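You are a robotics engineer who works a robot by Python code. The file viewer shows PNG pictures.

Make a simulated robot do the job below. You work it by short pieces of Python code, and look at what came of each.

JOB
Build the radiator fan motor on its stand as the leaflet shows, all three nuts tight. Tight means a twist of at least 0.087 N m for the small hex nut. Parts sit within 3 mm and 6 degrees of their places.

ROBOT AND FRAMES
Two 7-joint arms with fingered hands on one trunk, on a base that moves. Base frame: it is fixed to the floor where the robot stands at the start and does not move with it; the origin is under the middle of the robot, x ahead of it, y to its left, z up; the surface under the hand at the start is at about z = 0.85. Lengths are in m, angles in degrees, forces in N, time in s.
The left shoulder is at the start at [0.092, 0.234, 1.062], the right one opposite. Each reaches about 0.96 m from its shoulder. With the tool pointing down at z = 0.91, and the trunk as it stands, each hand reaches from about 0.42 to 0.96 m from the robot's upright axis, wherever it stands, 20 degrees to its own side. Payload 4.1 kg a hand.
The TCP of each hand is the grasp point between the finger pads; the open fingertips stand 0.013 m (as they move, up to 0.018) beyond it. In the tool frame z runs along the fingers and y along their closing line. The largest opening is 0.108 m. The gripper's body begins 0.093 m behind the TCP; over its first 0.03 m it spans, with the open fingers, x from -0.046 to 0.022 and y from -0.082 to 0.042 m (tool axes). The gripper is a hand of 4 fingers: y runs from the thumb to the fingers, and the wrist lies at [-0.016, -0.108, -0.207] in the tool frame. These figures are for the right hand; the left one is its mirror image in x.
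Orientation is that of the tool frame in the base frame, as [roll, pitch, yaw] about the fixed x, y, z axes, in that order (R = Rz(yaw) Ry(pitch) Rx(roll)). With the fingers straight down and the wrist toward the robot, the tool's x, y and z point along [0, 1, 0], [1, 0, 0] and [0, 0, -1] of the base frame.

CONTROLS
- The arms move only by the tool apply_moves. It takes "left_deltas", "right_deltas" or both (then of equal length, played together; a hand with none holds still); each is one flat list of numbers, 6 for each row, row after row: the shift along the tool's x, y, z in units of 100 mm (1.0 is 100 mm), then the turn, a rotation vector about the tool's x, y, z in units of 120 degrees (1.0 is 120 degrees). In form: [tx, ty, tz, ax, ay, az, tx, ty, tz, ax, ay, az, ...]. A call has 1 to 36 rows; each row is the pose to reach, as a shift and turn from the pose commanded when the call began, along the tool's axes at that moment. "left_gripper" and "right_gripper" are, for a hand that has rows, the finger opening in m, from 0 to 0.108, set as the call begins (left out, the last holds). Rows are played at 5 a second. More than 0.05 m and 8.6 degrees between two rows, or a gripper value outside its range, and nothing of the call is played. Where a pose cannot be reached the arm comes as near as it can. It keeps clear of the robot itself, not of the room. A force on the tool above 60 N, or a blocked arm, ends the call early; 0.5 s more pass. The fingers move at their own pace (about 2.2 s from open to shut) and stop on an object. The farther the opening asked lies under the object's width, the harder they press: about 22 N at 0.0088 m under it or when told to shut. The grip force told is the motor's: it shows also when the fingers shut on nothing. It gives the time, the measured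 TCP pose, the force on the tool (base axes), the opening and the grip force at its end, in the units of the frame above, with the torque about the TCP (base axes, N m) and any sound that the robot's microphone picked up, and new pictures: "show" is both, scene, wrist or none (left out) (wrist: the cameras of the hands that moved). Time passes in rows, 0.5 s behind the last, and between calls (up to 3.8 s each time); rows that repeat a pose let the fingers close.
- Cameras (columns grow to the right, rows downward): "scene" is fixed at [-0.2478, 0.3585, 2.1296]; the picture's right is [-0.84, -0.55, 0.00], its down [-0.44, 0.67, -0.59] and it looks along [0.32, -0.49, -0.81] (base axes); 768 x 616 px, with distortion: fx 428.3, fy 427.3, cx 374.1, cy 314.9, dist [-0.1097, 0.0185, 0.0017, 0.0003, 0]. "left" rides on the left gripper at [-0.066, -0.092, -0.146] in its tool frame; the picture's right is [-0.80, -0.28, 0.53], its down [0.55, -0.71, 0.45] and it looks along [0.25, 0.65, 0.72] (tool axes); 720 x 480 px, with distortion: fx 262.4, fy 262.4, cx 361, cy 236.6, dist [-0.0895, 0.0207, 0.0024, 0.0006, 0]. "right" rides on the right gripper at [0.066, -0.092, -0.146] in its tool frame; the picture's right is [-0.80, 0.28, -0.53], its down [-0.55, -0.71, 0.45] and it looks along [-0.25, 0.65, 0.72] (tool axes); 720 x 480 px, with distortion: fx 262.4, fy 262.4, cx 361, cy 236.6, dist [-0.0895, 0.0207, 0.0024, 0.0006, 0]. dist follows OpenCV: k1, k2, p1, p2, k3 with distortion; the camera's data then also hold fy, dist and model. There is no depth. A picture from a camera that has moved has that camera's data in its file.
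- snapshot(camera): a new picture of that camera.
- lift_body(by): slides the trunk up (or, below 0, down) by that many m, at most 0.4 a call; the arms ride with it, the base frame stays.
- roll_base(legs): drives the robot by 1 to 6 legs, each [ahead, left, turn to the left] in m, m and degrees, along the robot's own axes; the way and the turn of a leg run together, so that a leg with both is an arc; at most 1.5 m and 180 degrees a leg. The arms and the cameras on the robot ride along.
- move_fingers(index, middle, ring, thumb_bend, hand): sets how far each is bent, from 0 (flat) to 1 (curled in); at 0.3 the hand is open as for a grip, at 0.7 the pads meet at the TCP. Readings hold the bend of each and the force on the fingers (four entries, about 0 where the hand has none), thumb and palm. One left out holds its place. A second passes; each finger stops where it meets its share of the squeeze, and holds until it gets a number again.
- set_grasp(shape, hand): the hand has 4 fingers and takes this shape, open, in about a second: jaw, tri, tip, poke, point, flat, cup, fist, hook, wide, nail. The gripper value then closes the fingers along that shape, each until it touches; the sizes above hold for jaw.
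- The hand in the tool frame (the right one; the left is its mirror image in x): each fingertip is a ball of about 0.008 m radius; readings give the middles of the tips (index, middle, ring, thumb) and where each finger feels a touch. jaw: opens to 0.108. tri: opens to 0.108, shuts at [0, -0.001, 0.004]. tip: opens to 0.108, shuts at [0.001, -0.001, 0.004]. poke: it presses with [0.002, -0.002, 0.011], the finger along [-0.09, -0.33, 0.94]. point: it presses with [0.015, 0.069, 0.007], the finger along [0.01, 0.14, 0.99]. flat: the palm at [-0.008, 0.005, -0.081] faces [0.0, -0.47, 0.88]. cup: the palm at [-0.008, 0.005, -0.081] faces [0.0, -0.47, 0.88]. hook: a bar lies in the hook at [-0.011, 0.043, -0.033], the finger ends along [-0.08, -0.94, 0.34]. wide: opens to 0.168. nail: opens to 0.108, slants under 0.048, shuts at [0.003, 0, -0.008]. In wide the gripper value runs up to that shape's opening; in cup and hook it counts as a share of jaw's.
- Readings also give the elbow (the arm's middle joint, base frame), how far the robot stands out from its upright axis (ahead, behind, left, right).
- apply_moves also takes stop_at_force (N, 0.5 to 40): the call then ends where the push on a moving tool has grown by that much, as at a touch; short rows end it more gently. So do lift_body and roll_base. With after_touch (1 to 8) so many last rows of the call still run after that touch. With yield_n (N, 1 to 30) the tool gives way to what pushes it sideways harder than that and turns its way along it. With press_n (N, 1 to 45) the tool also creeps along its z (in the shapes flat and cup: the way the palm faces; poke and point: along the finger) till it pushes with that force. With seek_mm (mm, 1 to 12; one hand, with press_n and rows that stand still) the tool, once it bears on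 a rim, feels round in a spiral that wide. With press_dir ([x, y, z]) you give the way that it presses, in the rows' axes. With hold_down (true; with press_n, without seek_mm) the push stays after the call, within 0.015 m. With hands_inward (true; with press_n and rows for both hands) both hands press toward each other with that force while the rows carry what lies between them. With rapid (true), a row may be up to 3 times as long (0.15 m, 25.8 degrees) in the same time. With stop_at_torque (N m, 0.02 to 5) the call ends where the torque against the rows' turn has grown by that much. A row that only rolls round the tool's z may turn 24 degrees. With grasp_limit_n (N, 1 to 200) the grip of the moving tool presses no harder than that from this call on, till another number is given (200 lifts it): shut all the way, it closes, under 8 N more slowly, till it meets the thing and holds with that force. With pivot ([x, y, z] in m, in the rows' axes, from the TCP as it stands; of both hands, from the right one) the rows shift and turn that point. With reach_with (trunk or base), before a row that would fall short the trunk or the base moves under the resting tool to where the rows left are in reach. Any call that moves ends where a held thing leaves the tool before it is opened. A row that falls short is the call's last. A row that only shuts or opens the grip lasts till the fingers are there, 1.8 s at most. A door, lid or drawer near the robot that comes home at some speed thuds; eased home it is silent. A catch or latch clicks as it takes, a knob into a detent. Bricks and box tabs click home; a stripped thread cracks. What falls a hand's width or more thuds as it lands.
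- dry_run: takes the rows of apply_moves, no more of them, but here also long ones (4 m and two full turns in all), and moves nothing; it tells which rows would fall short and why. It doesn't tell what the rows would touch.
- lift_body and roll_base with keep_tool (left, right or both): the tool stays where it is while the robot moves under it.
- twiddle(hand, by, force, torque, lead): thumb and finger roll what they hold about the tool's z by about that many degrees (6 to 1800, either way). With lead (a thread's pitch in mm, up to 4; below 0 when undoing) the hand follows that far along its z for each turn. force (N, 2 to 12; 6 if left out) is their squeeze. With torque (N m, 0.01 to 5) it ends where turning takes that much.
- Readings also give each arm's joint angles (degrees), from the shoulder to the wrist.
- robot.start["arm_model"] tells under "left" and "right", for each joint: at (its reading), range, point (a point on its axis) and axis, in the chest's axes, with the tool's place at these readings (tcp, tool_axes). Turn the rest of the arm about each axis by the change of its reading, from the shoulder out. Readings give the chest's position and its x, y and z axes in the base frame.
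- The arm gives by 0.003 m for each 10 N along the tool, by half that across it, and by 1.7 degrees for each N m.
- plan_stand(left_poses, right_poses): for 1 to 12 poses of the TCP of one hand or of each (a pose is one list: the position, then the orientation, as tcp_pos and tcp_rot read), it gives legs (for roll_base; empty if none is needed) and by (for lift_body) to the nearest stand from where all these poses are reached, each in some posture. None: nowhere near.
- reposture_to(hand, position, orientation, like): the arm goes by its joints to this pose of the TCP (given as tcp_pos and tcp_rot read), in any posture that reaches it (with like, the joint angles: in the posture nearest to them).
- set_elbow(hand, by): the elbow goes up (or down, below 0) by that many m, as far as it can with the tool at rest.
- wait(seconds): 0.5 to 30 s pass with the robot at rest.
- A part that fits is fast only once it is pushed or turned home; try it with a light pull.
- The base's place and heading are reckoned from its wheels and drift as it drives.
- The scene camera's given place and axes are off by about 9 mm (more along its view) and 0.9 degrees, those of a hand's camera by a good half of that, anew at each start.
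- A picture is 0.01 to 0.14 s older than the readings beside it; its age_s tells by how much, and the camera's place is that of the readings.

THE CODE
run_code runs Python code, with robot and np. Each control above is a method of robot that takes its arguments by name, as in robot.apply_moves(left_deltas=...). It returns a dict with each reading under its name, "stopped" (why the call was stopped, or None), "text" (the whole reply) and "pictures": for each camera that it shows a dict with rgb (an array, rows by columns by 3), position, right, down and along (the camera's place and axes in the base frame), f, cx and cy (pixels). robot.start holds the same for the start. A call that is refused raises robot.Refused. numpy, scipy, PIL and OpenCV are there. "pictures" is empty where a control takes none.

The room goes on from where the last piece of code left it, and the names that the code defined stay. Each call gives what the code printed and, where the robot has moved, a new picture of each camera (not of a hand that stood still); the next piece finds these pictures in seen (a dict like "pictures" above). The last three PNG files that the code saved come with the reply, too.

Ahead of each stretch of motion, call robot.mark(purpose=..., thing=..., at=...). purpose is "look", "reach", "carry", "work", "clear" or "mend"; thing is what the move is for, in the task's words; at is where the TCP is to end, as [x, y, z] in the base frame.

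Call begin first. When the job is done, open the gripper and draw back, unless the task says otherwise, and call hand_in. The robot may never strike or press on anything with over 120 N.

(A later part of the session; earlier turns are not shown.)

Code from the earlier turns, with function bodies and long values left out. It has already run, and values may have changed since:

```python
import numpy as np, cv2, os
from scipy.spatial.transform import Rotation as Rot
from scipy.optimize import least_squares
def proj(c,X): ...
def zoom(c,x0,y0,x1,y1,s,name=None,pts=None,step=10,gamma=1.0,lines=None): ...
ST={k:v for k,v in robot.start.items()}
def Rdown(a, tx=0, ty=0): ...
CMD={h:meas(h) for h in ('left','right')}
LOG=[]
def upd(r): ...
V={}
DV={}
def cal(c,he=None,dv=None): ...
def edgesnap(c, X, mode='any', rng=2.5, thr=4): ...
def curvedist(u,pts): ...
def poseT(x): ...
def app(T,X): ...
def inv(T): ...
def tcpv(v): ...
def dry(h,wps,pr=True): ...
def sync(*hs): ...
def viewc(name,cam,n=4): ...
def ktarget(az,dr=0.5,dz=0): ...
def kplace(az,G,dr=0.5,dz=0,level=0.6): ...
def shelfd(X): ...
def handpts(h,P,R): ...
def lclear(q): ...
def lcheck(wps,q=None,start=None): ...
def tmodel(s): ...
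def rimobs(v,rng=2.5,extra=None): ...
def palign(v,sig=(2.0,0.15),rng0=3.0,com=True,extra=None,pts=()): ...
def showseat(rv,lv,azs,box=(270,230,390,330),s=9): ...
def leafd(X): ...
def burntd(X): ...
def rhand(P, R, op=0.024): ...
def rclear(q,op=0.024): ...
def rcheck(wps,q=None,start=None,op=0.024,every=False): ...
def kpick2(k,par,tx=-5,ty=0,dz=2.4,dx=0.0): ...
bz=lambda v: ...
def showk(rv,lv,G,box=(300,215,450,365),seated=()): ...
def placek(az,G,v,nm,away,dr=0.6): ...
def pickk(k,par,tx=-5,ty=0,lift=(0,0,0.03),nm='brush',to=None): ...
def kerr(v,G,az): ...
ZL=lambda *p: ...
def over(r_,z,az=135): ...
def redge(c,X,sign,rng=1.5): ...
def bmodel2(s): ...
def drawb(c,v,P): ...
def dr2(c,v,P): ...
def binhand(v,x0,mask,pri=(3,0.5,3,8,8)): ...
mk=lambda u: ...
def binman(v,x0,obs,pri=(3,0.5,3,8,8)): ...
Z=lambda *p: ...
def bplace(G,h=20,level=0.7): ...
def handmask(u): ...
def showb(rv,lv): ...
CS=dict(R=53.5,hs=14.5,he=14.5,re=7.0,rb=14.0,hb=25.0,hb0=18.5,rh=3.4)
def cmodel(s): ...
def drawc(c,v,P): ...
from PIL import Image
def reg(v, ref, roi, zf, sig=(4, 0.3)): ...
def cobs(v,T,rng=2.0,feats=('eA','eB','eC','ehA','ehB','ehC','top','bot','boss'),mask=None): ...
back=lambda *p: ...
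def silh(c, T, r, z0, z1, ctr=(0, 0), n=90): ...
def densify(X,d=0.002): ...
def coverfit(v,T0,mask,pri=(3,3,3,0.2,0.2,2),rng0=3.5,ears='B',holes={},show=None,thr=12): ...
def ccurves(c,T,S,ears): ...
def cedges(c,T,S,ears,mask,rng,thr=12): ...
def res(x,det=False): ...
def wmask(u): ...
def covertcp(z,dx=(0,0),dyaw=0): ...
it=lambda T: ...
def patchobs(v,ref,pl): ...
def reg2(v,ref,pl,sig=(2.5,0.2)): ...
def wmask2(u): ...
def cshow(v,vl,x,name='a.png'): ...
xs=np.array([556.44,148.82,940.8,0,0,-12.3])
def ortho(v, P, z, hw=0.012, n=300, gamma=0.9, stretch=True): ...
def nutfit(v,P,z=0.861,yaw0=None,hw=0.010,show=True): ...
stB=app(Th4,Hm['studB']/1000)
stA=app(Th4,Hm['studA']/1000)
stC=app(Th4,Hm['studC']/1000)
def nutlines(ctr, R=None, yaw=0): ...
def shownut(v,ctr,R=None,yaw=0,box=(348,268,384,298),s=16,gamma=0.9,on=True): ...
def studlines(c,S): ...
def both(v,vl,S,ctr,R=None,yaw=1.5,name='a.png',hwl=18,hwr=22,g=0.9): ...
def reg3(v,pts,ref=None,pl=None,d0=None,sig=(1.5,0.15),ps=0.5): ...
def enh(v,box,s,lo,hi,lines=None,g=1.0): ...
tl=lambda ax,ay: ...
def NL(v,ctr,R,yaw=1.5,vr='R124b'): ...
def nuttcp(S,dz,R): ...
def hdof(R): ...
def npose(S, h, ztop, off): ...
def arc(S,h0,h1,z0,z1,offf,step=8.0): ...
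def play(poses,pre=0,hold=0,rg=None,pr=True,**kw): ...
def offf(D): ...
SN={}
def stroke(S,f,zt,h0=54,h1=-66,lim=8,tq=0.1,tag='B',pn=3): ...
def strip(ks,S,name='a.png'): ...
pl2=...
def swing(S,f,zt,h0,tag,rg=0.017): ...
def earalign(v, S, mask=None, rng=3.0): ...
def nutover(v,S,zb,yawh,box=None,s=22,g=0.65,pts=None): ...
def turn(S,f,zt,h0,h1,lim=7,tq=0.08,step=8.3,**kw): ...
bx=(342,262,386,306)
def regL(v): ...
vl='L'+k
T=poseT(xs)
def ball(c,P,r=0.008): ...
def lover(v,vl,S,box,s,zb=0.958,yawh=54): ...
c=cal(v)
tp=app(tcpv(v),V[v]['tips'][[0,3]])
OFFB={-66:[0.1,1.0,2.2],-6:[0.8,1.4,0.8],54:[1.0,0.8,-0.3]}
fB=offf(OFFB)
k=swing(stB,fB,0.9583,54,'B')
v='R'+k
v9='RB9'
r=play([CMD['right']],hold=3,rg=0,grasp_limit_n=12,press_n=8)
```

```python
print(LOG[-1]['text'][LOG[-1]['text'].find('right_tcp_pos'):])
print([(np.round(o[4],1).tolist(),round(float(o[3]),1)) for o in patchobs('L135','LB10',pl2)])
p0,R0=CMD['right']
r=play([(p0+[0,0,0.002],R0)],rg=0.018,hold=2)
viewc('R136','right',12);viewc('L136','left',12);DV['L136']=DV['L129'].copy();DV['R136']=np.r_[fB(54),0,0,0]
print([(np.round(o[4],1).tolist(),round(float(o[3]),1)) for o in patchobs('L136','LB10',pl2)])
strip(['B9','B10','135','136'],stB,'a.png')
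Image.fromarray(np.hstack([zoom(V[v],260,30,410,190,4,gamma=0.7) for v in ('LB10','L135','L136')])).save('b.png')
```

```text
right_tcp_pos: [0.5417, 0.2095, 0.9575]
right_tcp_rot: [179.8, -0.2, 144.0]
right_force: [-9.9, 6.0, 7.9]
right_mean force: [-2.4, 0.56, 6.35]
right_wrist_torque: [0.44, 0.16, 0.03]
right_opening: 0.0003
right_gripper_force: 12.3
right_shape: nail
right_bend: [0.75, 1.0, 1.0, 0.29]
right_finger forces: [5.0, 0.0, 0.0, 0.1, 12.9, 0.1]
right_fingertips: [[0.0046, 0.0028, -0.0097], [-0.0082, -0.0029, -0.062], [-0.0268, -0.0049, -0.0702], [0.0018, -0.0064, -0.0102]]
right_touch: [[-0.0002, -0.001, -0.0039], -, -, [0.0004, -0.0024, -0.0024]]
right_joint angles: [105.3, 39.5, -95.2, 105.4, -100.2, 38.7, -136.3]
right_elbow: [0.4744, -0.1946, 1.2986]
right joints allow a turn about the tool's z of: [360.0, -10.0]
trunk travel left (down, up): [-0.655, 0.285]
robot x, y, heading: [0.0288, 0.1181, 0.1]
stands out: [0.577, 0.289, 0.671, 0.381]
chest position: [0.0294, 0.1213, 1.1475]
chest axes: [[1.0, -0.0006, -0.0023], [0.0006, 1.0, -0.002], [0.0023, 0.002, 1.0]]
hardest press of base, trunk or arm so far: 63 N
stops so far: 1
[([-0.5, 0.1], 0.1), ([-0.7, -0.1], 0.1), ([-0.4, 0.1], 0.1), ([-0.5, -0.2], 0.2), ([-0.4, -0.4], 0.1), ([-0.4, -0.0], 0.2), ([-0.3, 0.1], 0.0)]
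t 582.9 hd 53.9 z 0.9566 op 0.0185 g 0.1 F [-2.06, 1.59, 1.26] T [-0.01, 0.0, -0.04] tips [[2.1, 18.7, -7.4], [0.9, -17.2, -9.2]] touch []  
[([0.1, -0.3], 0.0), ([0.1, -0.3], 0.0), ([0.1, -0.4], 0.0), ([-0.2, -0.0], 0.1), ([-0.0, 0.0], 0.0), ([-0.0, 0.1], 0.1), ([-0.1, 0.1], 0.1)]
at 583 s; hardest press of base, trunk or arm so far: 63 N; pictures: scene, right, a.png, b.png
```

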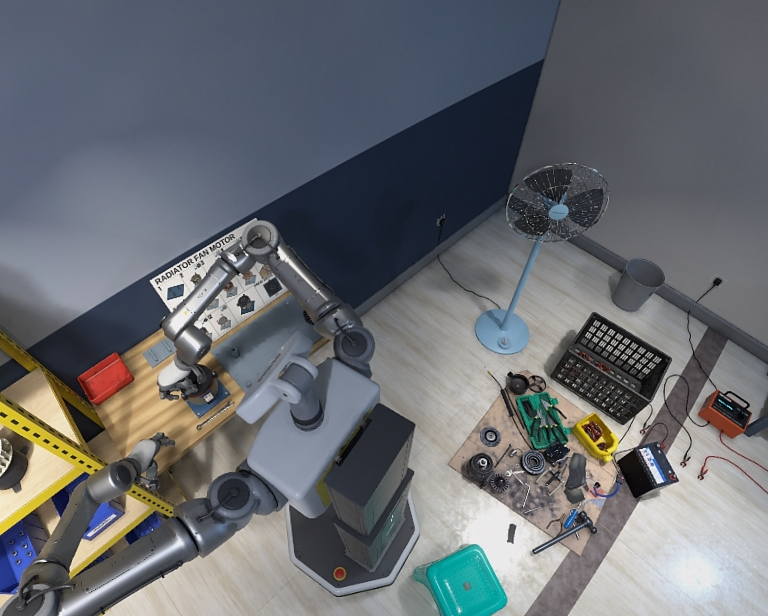

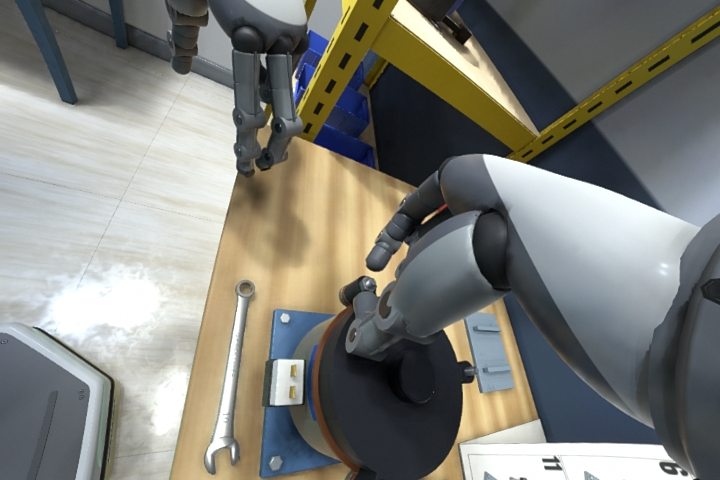

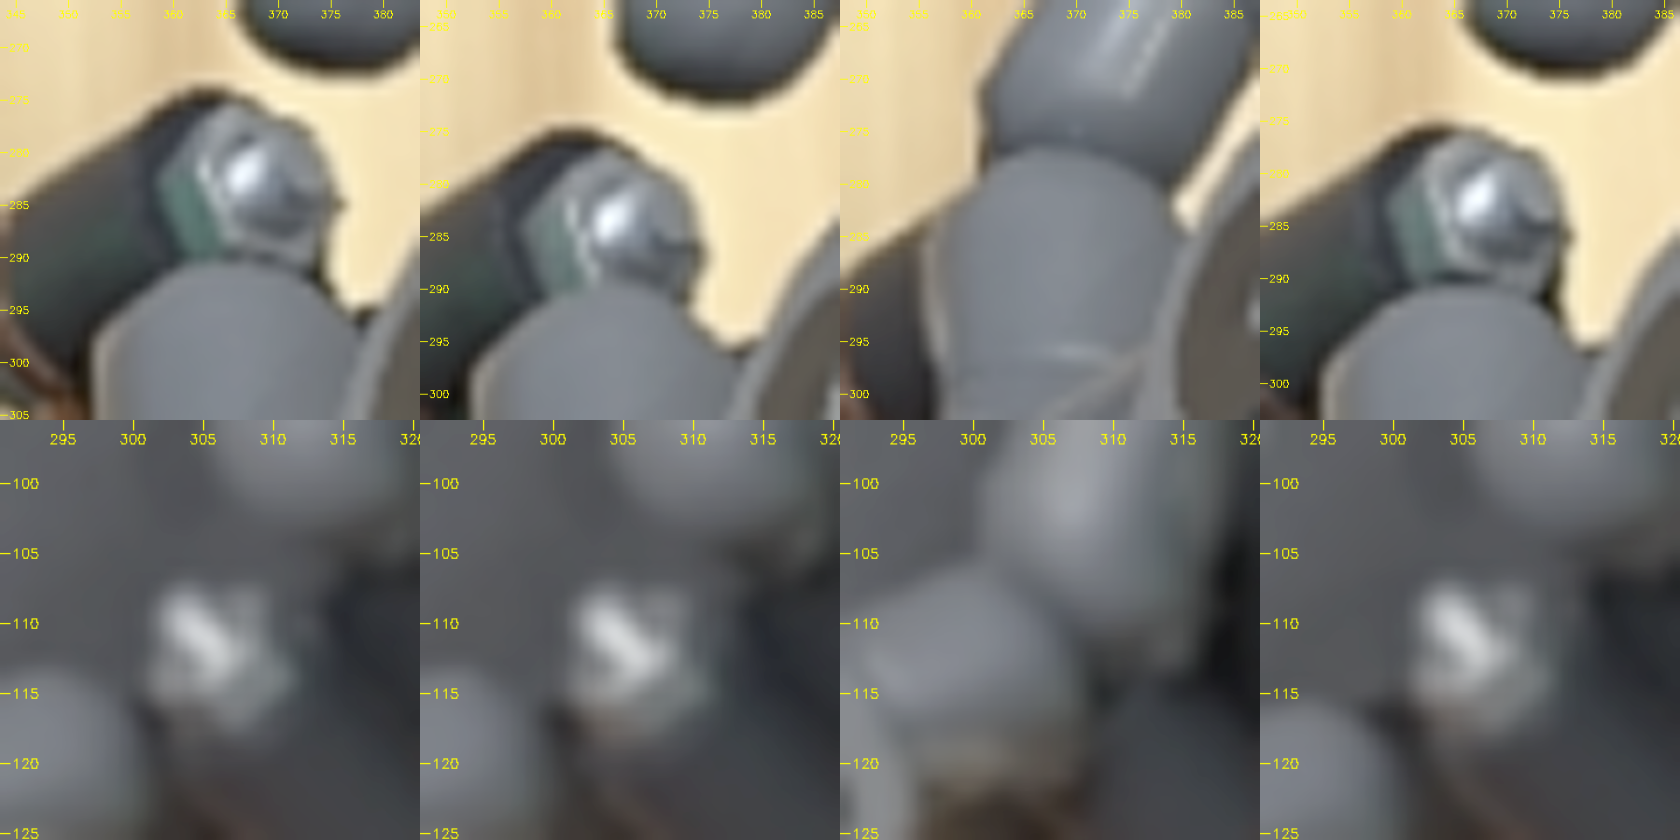

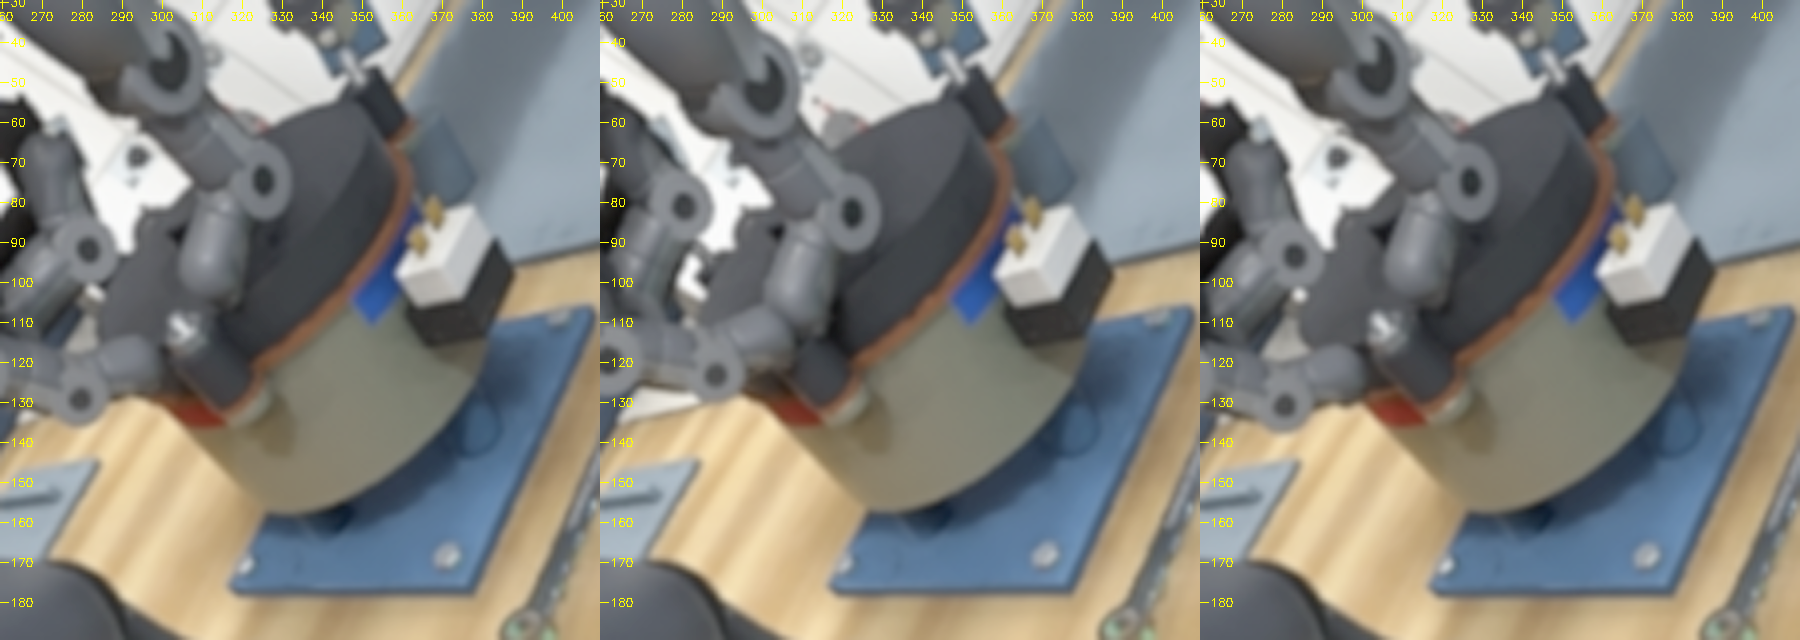

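```python
def nmask(u):
    poly=np.array([(364,262),(380,225),(400,190),(440,150),(720,150),(720,480),(600,480),(505,298),(442,332),(432,345),(400,342),(382,362),(344,354),(342,335),(351,312),(351,296),(358,288),(357,278),(366,274)],np.int32)
    return np.array([cv2.pointPolygonTest(poly,(float(a),float(b)),True)<-1.5 for a,b in u],bool)
XC=np.array(xs,float)
def covreg(v,ears='BC',mask=nmask,d0=None,show=None,sig=(2,2,2,0.15,0.15,0.4),rng0=4,pr=True):
    # place the view against the seated cover: far top edge and ears against the bench, near bottom edge against the plate
    T=poseT(XC);d0=np.r_[1,1,0,0,0,0.] if d0 is None else np.array(d0,float);DV[v]=d0.copy();M=cmodel(CS)
    for it in range(5):
        c=cal(v);C=ccurves(c,T,CS,'ABC');hull={k:proj(c,X).astype(np.float32) for k,X in C.items()};O=[]
        for k in ['sk']+['e'+e for e in ears]:
            X=C[k];X=X[X[:,2]>0.9408+(0.004 if k!='sk' else -1)];u0=proj(c,X)
            u=edgesnap(c,C[k],'any',rng0 if it<2 else 1.5,10)
            if len(u)==0: continue
            ok=mask(u)&(np.linalg.norm(u[:,None]-u0[None],axis=2).min(1)<rng0+1)
            for k2,hh in hull.items():
                if k2!=k: ok&=np.array([cv2.pointPolygonTest(hh,(float(a),float(b)),True)<-3 for a,b in u])
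            for S in (stA,stB,stC): ok&=np.linalg.norm(u-proj(c,S-[0,0,0.004]),axis=1)>9
            if k=='sk':
                top=np.array([C[k][np.linalg.norm(proj(c,C[k])-p,axis=1).argmin(),2]>0.95 for p in u]);O+=[(C[k],u[ok&top],1.0),(C[k],u[ok&~top],0.5)]
            else: O.append((C[k],u[ok],1.0))
        O=[o for o in O if len(o[1])>3]
        def f(x,det=False):
            c=cal(V[v],None,x);o=[]
            for X,u,w in O:
                e=curvedist(proj(c,X),u)
                if det: print('n%d %.2f/%.2f'%(len(e),e.mean(),e.std()),end='; ')
                e=e/0.3;o.append(w*min(1,np.sqrt(25/len(e)))*np.sign(e)*np.sqrt(2*np.log1p(e*e/2)))
            return np.r_[np.concatenate(o),(x-d0)/np.array(sig)]
        s=least_squares(f,DV[v]);DV[v]=s.x
    if pr:
        f(s.x,True);t=tcpv(v);print('\n',v,np.round(s.x,2),'sd z %.2f'%np.sqrt(np.linalg.pinv(s.jac.T@s.jac)[2,2]),'true z %.4f meas %.4f'%(t[0][2],V[v]['read'][0][2]),'ear top in tool',[np.round(app(inv(t),np.r_[S[:2],0.9572])*1000,1).tolist() for S in (stA,stB,stC) if np.linalg.norm(S[:2]-t[0][:2])<0.02])
    if show: zoom(V[v],*show[0],show[1],show[2],gamma=0.6,pts=np.vstack([o[1] for o in O]),lines=[proj(cal(v),X) for X in ccurves(cal(v),T,CS,'ABC').values()])
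for v in ['R130']+['RB%d'%i for i in range(11)]+['R135']: covreg(v)
covreg('R136',show=((300,250,490,480),4,'a.png'))
```

```text
n49 0.02/0.11; n39 0.02/0.18; n21 -0.00/0.07; n21 0.04/0.12; 
 R130 [ 2.29  1.49 -0.66  0.08 -0.08 -0.08] sd z 0.21 true z 0.9628 meas 0.9651 ear top in tool [[3.3, -1.6, 5.6]]
n51 0.01/0.10; n38 -0.03/0.20; n20 0.01/0.07; n21 -0.02/0.10; 
 RB0 [ 2.08  0.76 -0.76  0.07 -0.   -0.13] sd z 0.21 true z 0.9609 meas 0.9619 ear top in tool [[3.1, -1.1, 3.7]]
n49 0.01/0.11; n34 0.06/0.16; n18 -0.02/0.05; n21 0.05/0.11; 
 RB1 [ 1.74  1.4  -0.86  0.07 -0.1  -0.09] sd z 0.22 true z 0.9605 meas 0.9614 ear top in tool [[2.5, -1.4, 3.3]]
n47 0.01/0.12; n36 -0.05/0.19; n20 0.01/0.06; n21 0.05/0.14; 
 RB2 [ 2.75  1.74 -0.78  0.07  0.07 -0.04] sd z 0.22 true z 0.9602 meas 0.9614 ear top in tool [[3.1, -2.3, 3.0]]
n49 0.01/0.12; n36 -0.00/0.18; n18 0.00/0.05; n21 0.02/0.12; 
 RB3 [ 1.57  1.69 -0.79  0.09  0.02 -0.12] sd z 0.22 true z 0.9599 meas 0.9619 ear top in tool [[2.2, -1.6, 2.7]]
n50 0.01/0.09; n34 -0.00/0.16; n17 -0.00/0.09; n21 0.06/0.13; 
 RB4 [ 1.1   1.38 -0.72 -0.03  0.01  0.16] sd z 0.22 true z 0.9596 meas 0.9613 ear top in tool [[2.0, -1.0, 2.4]]
n49 0.01/0.11; n35 0.09/0.20; n17 -0.02/0.09; n21 0.02/0.10; 
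 RB5 [ 1.59  1.64 -0.53  0.06 -0.13 -0.06] sd z 0.22 true z 0.9594 meas 0.9611 ear top in tool [[2.2, -1.6, 2.2]]
n50 0.01/0.09; n34 0.07/0.18; n21 -0.02/0.11; n21 0.02/0.10; 
 RB6 [ 1.44  0.68 -1.07  0.02 -0.14  0.3 ] sd z 0.21 true z 0.9585 meas 0.9590 ear top in tool [[2.7, -0.7, 1.3]]
n49 0.01/0.10; n36 -0.02/0.19; n13 0.01/0.09; n21 0.01/0.13; 
 RB7 [ 0.22  0.9  -0.82  0.02  0.09  0.59] sd z 0.22 true z 0.9573 meas 0.9589 ear top in tool [[1.6, -0.4, 0.1]]
n47 0.02/0.11; n40 -0.15/0.21; n14 0.04/0.05; n22 0.02/0.15; 
 RB8 [ 1.6   1.19 -1.46  0.08  0.15  0.16] sd z 0.22 true z 0.9564 meas 0.9579 ear top in tool [[2.6, -1.5, -0.7]]
n53 0.01/0.12; n39 -0.06/0.16; n17 -0.00/0.15; n22 0.04/0.11; 
 RB9 [-0.3   0.24 -0.94  0.03  0.01  0.44] sd z 0.20 true z 0.9570 meas 0.9577 ear top in tool [[1.6, 0.4, -0.2]]
n51 0.01/0.09; n42 -0.03/0.16; n17 -0.01/0.16; n21 0.01/0.12; 
 RB10 [ 0.45  0.54 -1.    0.01 -0.03  0.38] sd z 0.21 true z 0.9576 meas 0.9592 ear top in tool [[2.0, -0.3, 0.4]]
n48 0.01/0.12; n37 0.02/0.24; n9 -0.05/0.13; n21 0.09/0.13; 
 R135 [-2.54  2.64 -0.01  0.13 -0.03  0.87] sd z 0.23 true z 0.9560 meas 0.9575 ear top in tool [[-1.5, -0.8, -1.2]]
n49 0.02/0.11; n40 -0.03/0.18; n12 -0.00/0.13; n22 0.02/0.11; 
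 R136 [-0.04  1.14 -2.1   0.08  0.08  0.13] sd z 0.22 true z 0.9559 meas 0.9566 ear top in tool [[1.4, -1.1, -1.3]]
at 583 s; hardest press of base, trunk or arm so far: 63 N; pictures: a.png
```

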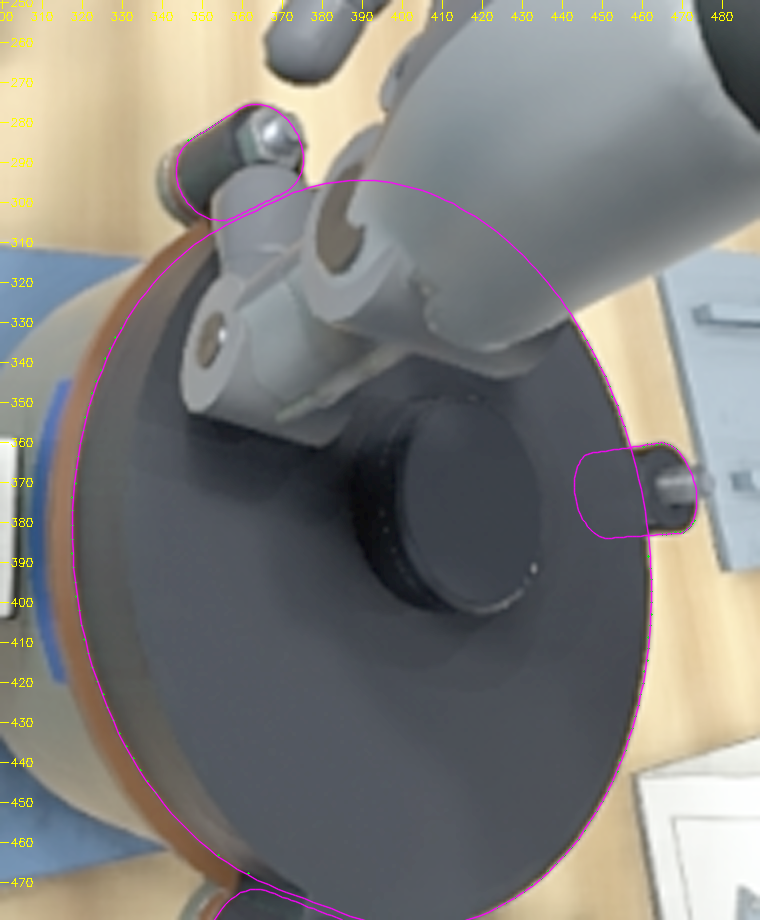

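```python
def nmask2(u):
    poly=np.array([(358,262),(372,225),(400,190),(440,150),(720,150),(720,480),(600,480),(505,298),(442,332),(432,345),(400,342),(382,362),(344,354),(342,335),(351,312),(351,296),(354,288),(354,278)],np.int32)
    return np.array([cv2.pointPolygonTest(poly,(float(a),float(b)),True)<-1.5 for a,b in u],bool)
for v in ['R132','R133']: DV[v]=np.zeros(6)
for v in ['R131','R132','R133']: covreg(v,mask=nmask2,d0=[0,1,1,0,0,0])
covreg('R134',mask=nmask2,d0=[0,1,1,0,0,0],show=((250,150,430,370),4,'a.png'))
covreg('R129',mask=nmask2,d0=[0,1,1,0,0,0],show=((240,150,420,370),4,'b.png'))
for v in ['R124b','R125','R126','R127']: covreg(v,ears='AB',d0=[1,1.5,-0.5,0,0,0])
```

```text
n19 -0.07/0.33; n30 -0.10/0.12; n8 0.24/0.23; n21 0.04/0.17; 
 R131 [-0.04  0.79  2.18 -0.   -0.01  0.11] sd z 0.49 true z 0.9635 meas 0.9639 ear top in tool [[3.5, -1.0, 6.3]]
n18 0.00/0.10; n31 -0.06/0.11; n6 0.01/0.07; n21 0.04/0.18; 
 R132 [-0.58  0.75  0.46 -0.    0.    0.28] sd z 0.51 true z 0.9625 meas 0.9636 ear top in tool [[2.7, -0.7, 5.3]]
n19 -0.16/0.34; n20 -0.47/0.40; n6 -0.15/0.34; n20 0.04/0.27; 
 R133 [-0.71 -3.46  0.54  0.14  0.03  1.24] sd z 0.51 true z 0.9605 meas 0.9630 ear top in tool [[5.1, -4.3, 3.4]]
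n19 -0.15/0.27; n23 -0.43/0.39; n7 -0.01/0.19; n23 0.09/0.17; 
 R134 [-1.66 -3.95 -0.42  0.17  0.05  1.36] sd z 0.50 true z 0.9571 meas 0.9612 ear top in tool [[6.0, -4.5, -0.1]]
n49 -0.05/0.11; n37 -0.34/0.16; n24 0.11/0.26; 
 R129 [-0.91  1.14 -0.83  0.12  0.02  0.83] sd z 0.48 true z 0.9653 meas 0.9677 ear top in tool [[0.3, -0.8, 8.1]]
n37 -0.01/0.24; n39 -0.14/0.25; n31 -0.06/0.28; n25 0.06/0.27; 
 R124b [ 2.34  2.38 -1.14  0.02 -0.06 -1.33] sd z 0.31 true z 0.9788 meas 0.9808 ear top in tool [[2.4, -2.2, 21.6]]
n38 0.01/0.21; n32 -0.38/0.11; n31 -0.02/0.24; n25 -0.01/0.29; 
 R125 [ 2.25  2.23 -1.1   0.01 -0.1  -1.19] sd z 0.31 true z 0.9718 meas 0.9741 ear top in tool [[2.2, -1.6, 14.6]]
n40 0.01/0.28; n30 -0.30/0.13; n30 0.08/0.39; n23 -0.01/0.32; 
 R126 [ 2.    1.82 -1.24  0.03  0.02 -1.31] sd z 0.31 true z 0.9648 meas 0.9655 ear top in tool [[1.7, -2.8, 7.6]]
n39 0.01/0.26; n28 -0.20/0.27; n31 0.02/0.28; n23 -0.02/0.33; 
 R127 [ 1.52  1.52 -1.21 -0.   -0.02 -1.28] sd z 0.31 true z 0.9648 meas 0.9656 ear top in tool [[1.9, -2.3, 7.6]]
at 583 s; hardest press of base, trunk or arm so far: 63 N; pictures: a.png, b.png
```

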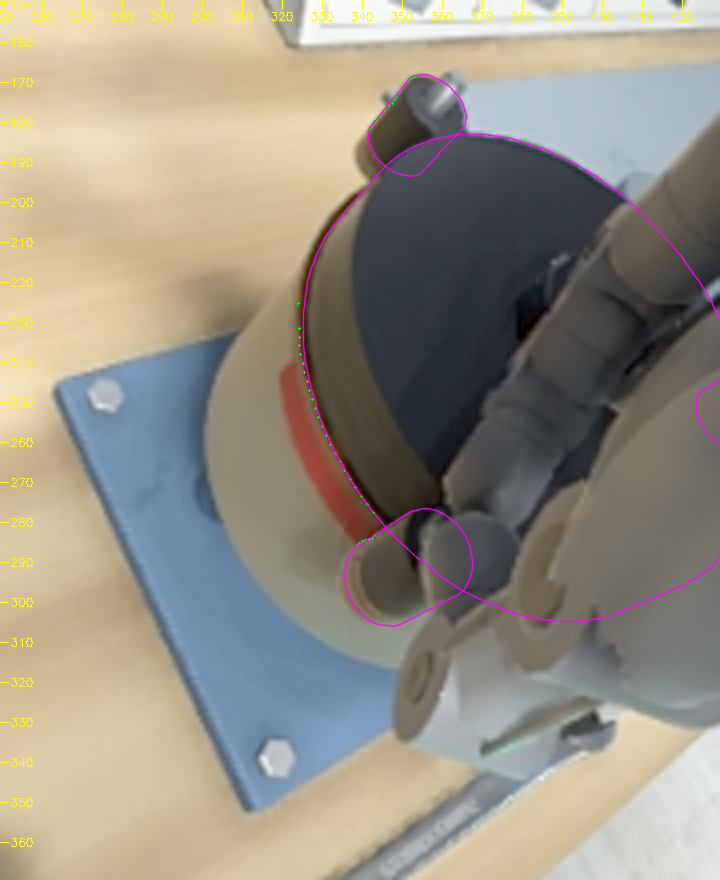

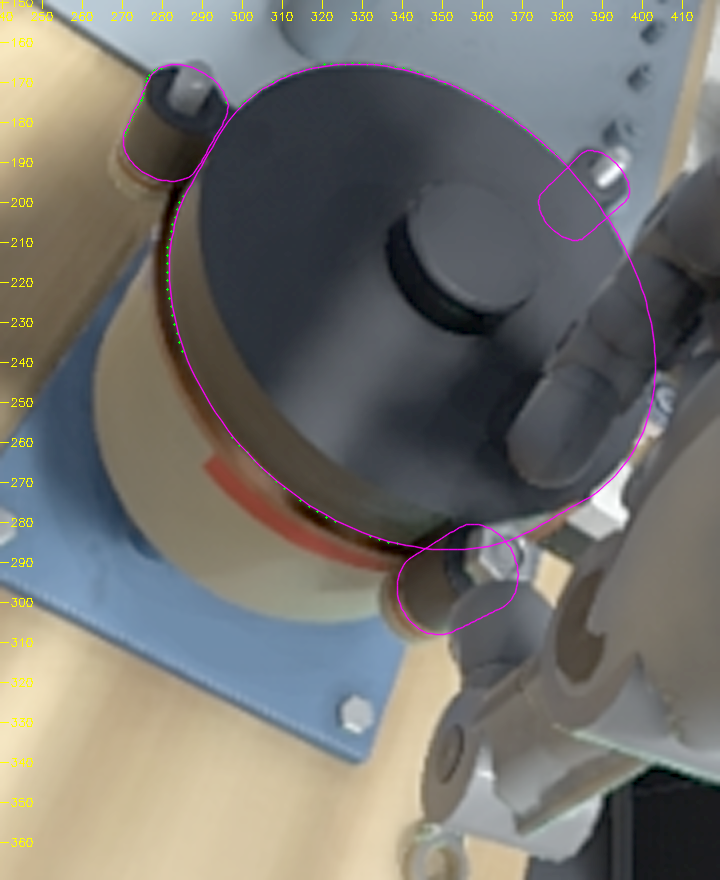

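```python
OFFB={-66:[-0.2,0.8,-0.5],10:[1.0,1.5,-1.1],54:[0.6,0.9,-1.2]};fB=offf(OFFB)
PC=np.array([0.0024,-0.0008,0.0])
def look(tag,f,ears='BC',S=None):
    k='%s%d'%(tag,len(SN.setdefault(tag,[])));SN[tag].append(k);viewc('R'+k,'right',12);viewc('L'+k,'left',12);DV['L'+k]=DV['L129'].copy()
    covreg('R'+k,ears=ears,d0=np.r_[f(hdof(CMD['right'][1])),0,0,0]);return k
ps=[npose(stB,59,0.9588,fB(54)),npose(stB,63,0.9588,fB(54))];dry('right',ps)
r=play(ps,hold=1)
k=look('B',fB);v='R'+k
Image.fromarray(np.hstack([nutover(v,stB,0,48),nutover(v,stB,0.9572,66)])).save('a.png')
```

```text
every row is in reach
t 583.7 hd 62.8 z 0.9593 op 0.0181 g 0.0 F [0.0, 0.3, -0.5] T [0.0, 0.01, 0.01] tips [[2.0, 17.0, -7.0], [1.0, -18.5, -9.1]] touch []  
n40 0.01/0.09; n44 -0.10/0.15; n15 0.02/0.10; n24 0.07/0.14; 
 RB11 [-0.55  2.73 -1.56 -0.01  0.09  0.16] sd z 0.23 true z 0.9584 meas 0.9593 ear top in tool [[0.5, -1.9, 1.2]]
at 584 s; hardest press of base, trunk or arm so far: 63 N; pictures: scene, right, a.png
```

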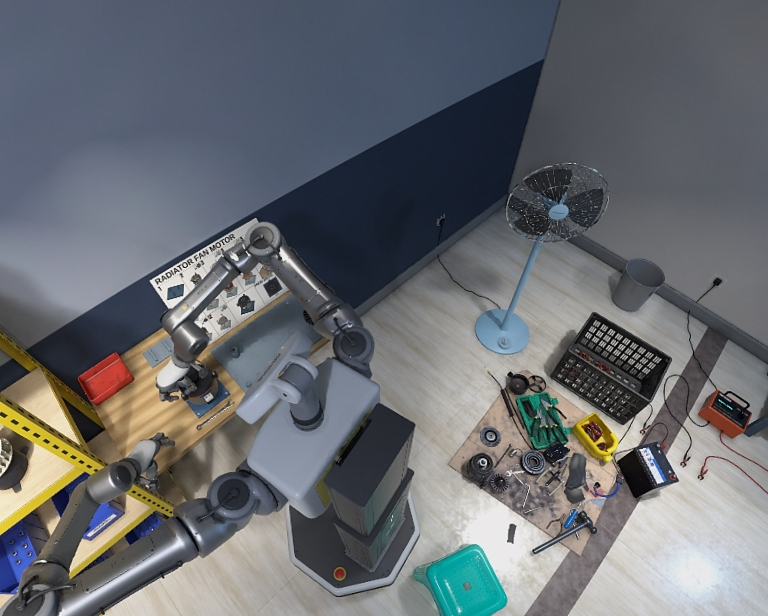

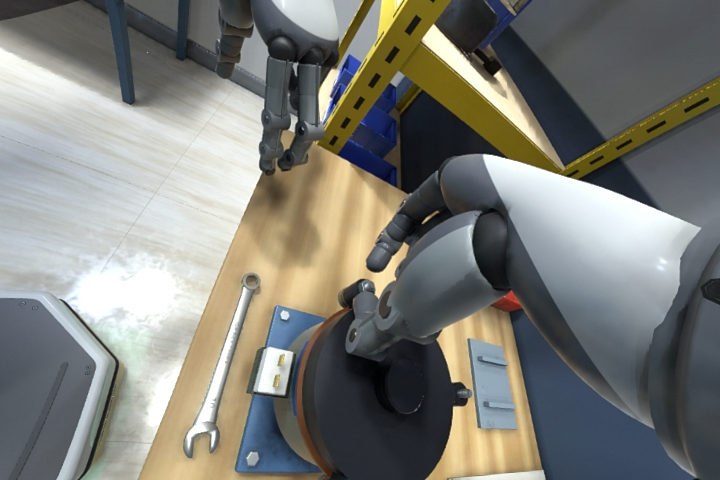

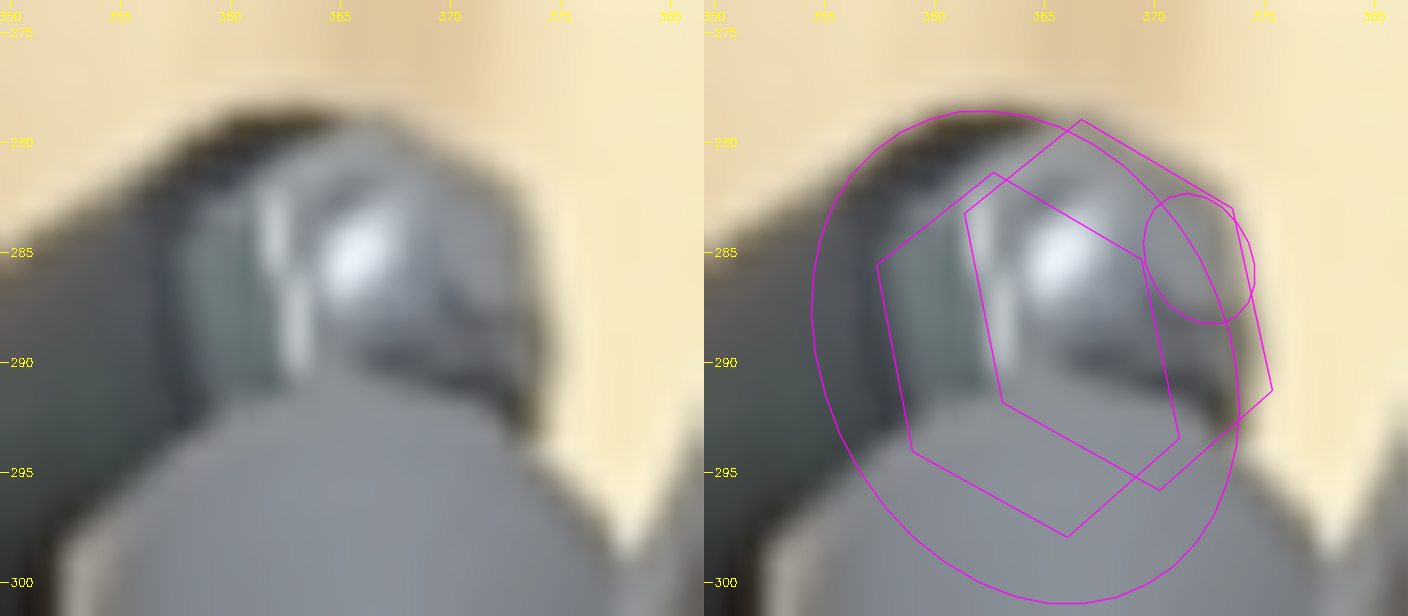

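```python
def centre(k,S,want=(2.4,-0.8,1.8),gain=0.9,zref=0.9572):
    t=tcpv('R'+k);e=app(inv(t),np.r_[S[:2],zref])-np.array(want)/1000;d=t[1]@e*gain
    return play([(CMD['right'][0]+d,CMD['right'][1])],hold=1)
centre(k,stB);k=look('B',fB)
```

```text
t 584.3 hd 62.7 z 0.9604 op 0.0181 g 0.1 F [0.3, 0.1, -0.4] T [-0.01, -0.01, 0.0] tips [[2.0, 17.0, -7.0], [1.0, -18.5, -9.1]] touch []  
n41 0.04/0.12; n44 -0.06/0.21; n24 -0.00/0.12; n24 0.04/0.14; 
 RB12 [ 0.34  1.76 -2.03 -0.04  0.    0.19] sd z 0.21 true z 0.9585 meas 0.9604 ear top in tool [[3.4, -0.4, 1.3]]
at 584 s; hardest press of base, trunk or arm so far: 63 N; pictures: scene
```

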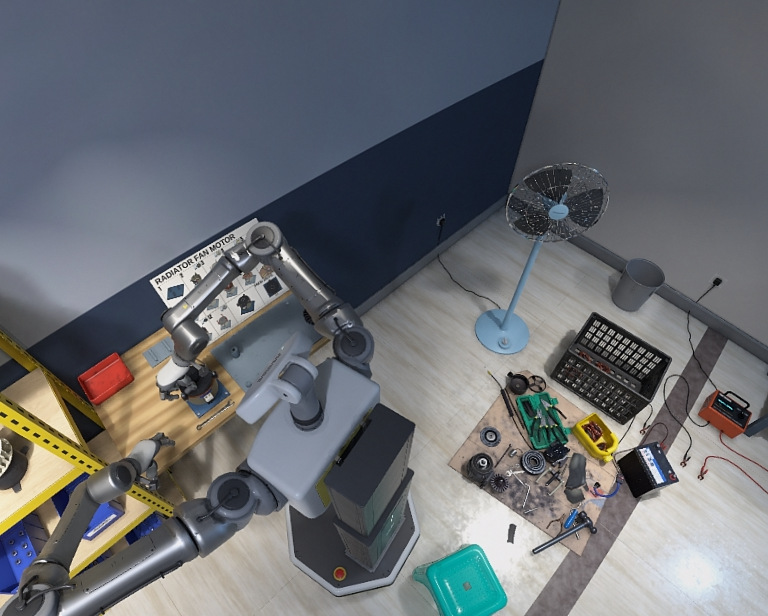

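```python
r=play([CMD['right']],hold=4,rg=0,grasp_limit_n=10);print(r['right_finger forces'],r['right_force'])
k=look('B',fB)
Image.fromarray(np.hstack([enh('R'+k,bx,14,0,220),cv2.resize(zoom(V['L'+k],285,88,329,132,14,gamma=0.6),(616,616))])).save('b.png')
```

```text
t 586.6 hd 62.7 z 0.9615 op 0.0000 g 10.1 F [0.76, 0.19, 1.41] T [-0.01, 0.0, -0.04] tips [[3.3, 8.2, -6.9], [2.1, -8.6, -9.2]] touch [[1.3, 4.7, -0.2], [3.8, -4.7, -1.5]]  
[10.0, 0.0, 0.0, 0.0, 8.2, 0.0] [2.4, -0.5, 3.4]
n40 0.02/0.10; n45 -0.07/0.17; n24 -0.00/0.15; n24 0.07/0.15; 
 RB13 [ 0.61  1.89 -0.95 -0.02 -0.   -0.11] sd z 0.21 true z 0.9596 meas 0.9615 ear top in tool [[3.6, -0.7, 2.4]]
at 587 s; hardest press of base, trunk or arm so far: 63 N; pictures: scene, right, b.png
```

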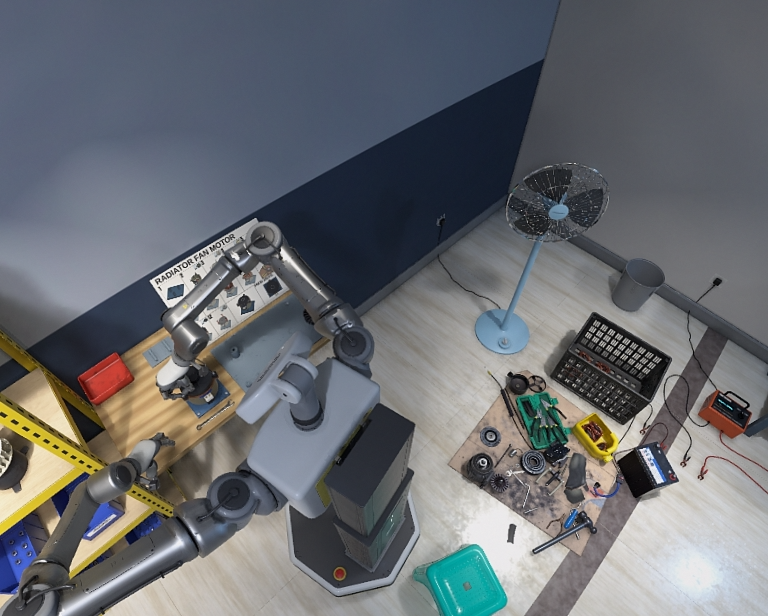

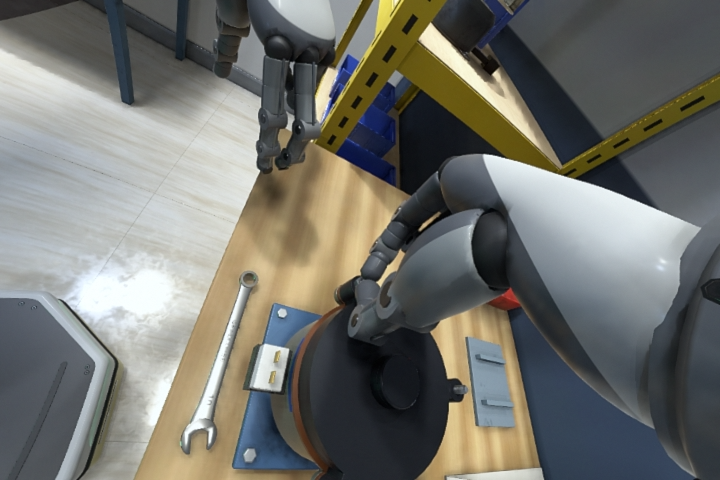

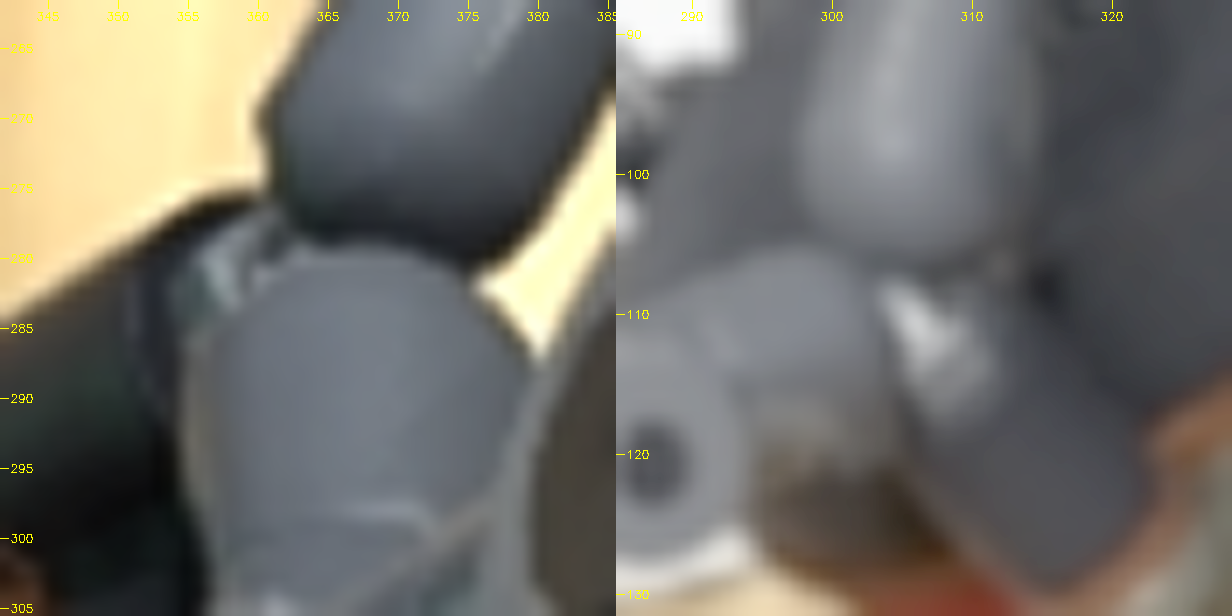

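```python
s=robot.snapshot(camera='right');print([k for k in s if k!='pictures']);print(s['text'][:600])
```

```text
['stopped', 'text', 'taken']
taken
at 587 s; hardest press of base, trunk or arm so far: 63 N; pictures: none, as the robot has not moved
```

```python
def arc_here(dh,step=4.0,c=(0.003,-0.0006),dz=0.0):
    p0,R0=CMD['right'];ax=p0+R0@np.array([c[0],c[1],0]);n=int(np.ceil(abs(dh)/step));out=[]
    for s in np.arange(1,n+1)/n:
        Q=Rot.from_euler('z',dh*s,degrees=True).as_matrix();out.append((ax+Q@(p0-ax)+[0,0,dz*s],Q@R0))
    return out
def torq(n=3):
    T=[ST['right_wrist_torque'][2]]
    for i in range(n): r=upd(robot.wait(seconds=0.5));T.append(r['right_wrist_torque'][2])
    print('Tz',T,'mean %.3f'%np.mean(T),'F',r.get('right_mean force'),'ff',r['right_finger forces']);return np.mean(T)
r=play(arc_here(-80,4.0),stop_at_torque=0.12);print(r['right_finger forces']);torq(2)
k=look('B',fB,ears='AB')
Image.fromarray(np.hstack([enh('R'+k,bx,14,0,220),cv2.resize(zoom(V['L'+k],285,88,329,132,14,gamma=0.6),(616,616))])).save('b.png')
```

```text
t 591.1 hd -16.9 z 0.9624 op 0.0000 g 9.4 F [-1.9, 1.8, 7.7] T [0.04, -0.03, 0.02] tips [[3.9, 1.1, -10.1], [2.0, -6.9, -10.2]] touch []  
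[0.0, 0.0, 0.0, 0.1, 0.1, 0.0]
Tz [0.02, 0.02, 0.04] mean 0.027 F [-2.26, 1.31, 7.8] ff [0.0, 0.0, 0.1, 0.0, 0.1, 0.1]
n13 0.20/0.35; n24 -0.18/0.20; n28 0.03/0.33; n20 -0.07/0.33; 
 RB14 [-1.09  1.1   0.82  0.05  0.01  0.4 ] sd z 0.34 true z 0.9613 meas 0.9624 ear top in tool [[4.3, 0.2, 4.1]]
at 592 s; hardest press of base, trunk or arm so far: 63 N; pictures: scene, right, b.png
```

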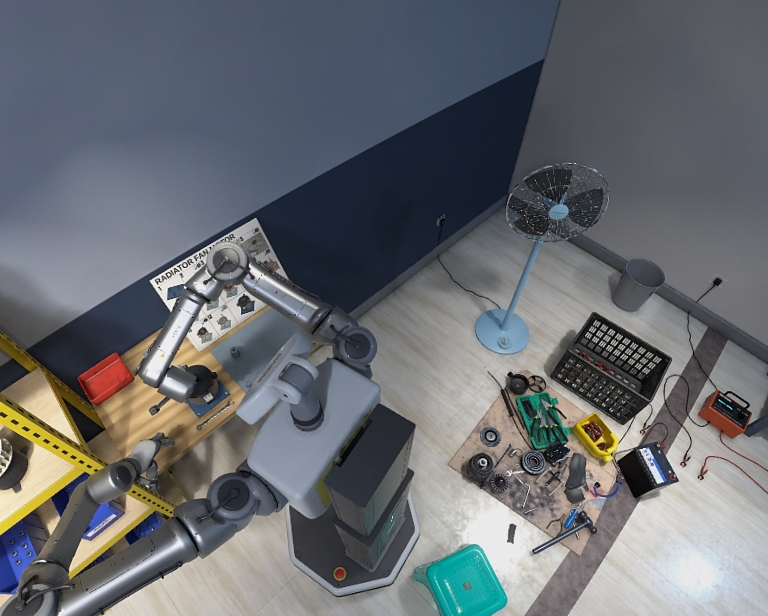

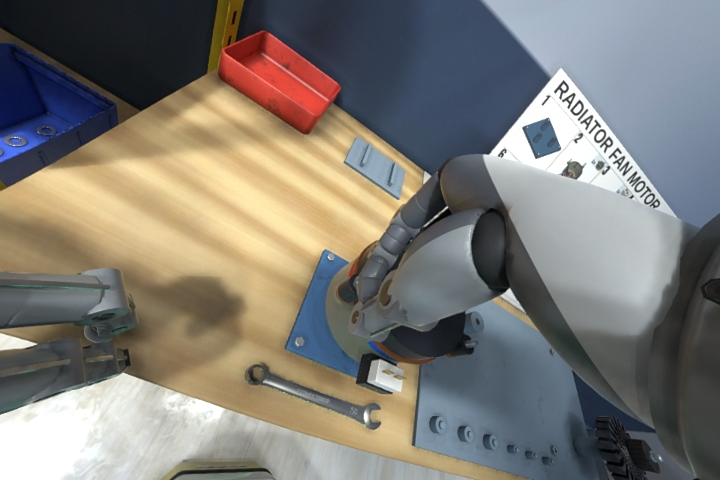

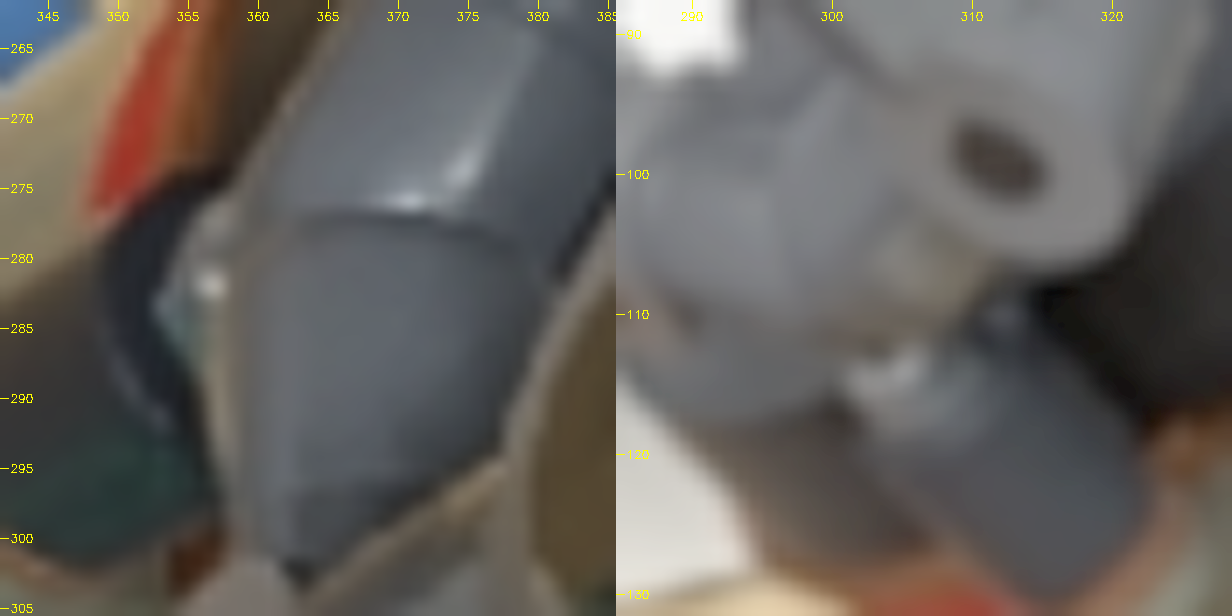

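```python
OFFB={-66:[-0.2,0.8,-0.5],-17:[0.3,1.3,-1.1],10:[1.0,1.5,-1.1],54:[0.6,1.2,-1.4]};fB=offf(OFFB);PC=np.array([0.003,-0.0008,0.0])
r=play(arc(stB,-17,4,0.9594,0.9586,fB,step=8),pre=1,rg=0.018,hold=1)
k=look('B',fB,ears='AB');v='R'+k
Image.fromarray(np.hstack([nutover(v,stB,0,48),nutover(v,stB,0.9572,4),cv2.resize(ortho(v,stB,0.9622,n=500),(616,616))])).save('a.png')
```

```text
t 595.3 hd 4.1 z 0.9593 op 0.0179 g 0.1 F [-1.2, -0.1, 0.1] T [-0.02, 0.02, 0.0] tips [[2.5, 16.4, -6.5], [1.7, -17.1, -9.5]] touch []  
n31 0.07/0.19; n20 -0.68/0.61; n29 -0.10/0.41; n22 -0.11/0.42; 
 RB15 [-0.23  0.02 -2.57 -0.09 -0.02  0.96] sd z 0.33 true z 0.9571 meas 0.9593 ear top in tool [[4.3, 0.4, -0.1]]
at 595 s; hardest press of base, trunk or arm so far: 63 N; pictures: scene, right
```

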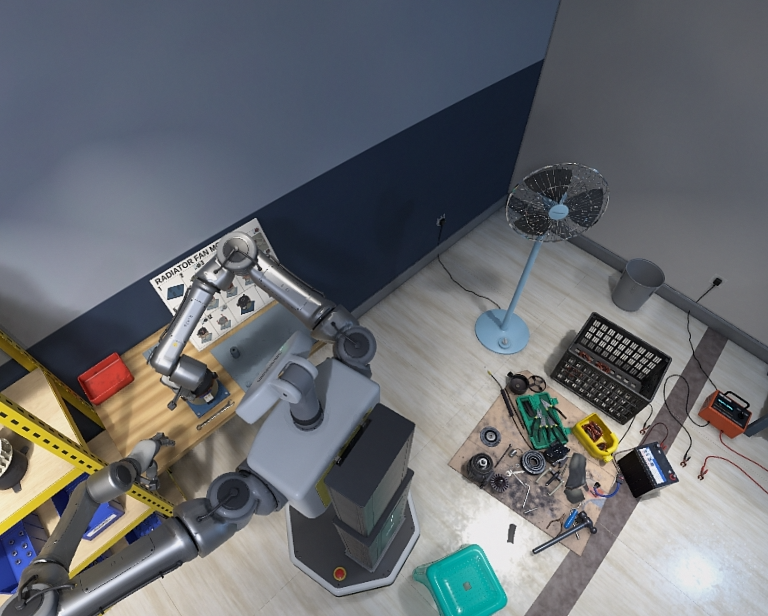

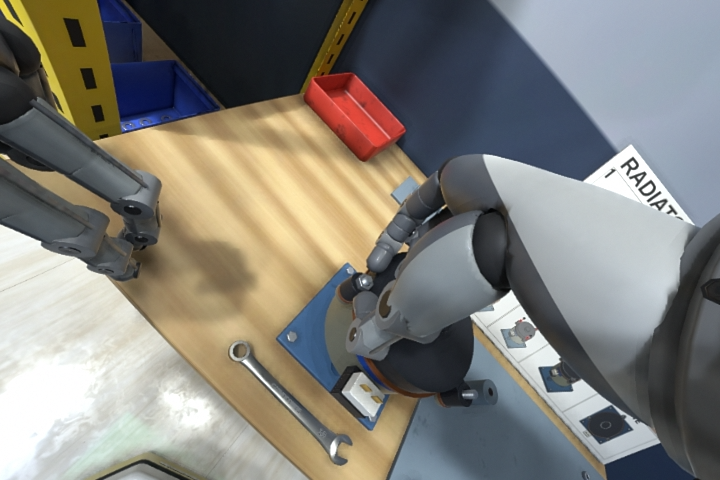

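```python
Image.fromarray(np.hstack([nutover(v,stB,0,48),nutover(v,stB,0.9572,4)])).save('c.png')
Image.fromarray(np.hstack([ortho(w,stB,0.9622,n=400,hw=0.01) for w in ('RB9','RB10','RB12','RB15')])).save('d.png')
```

```text
at 595 s; hardest press of base, trunk or arm so far: 63 N; pictures: c.png, d.png
```

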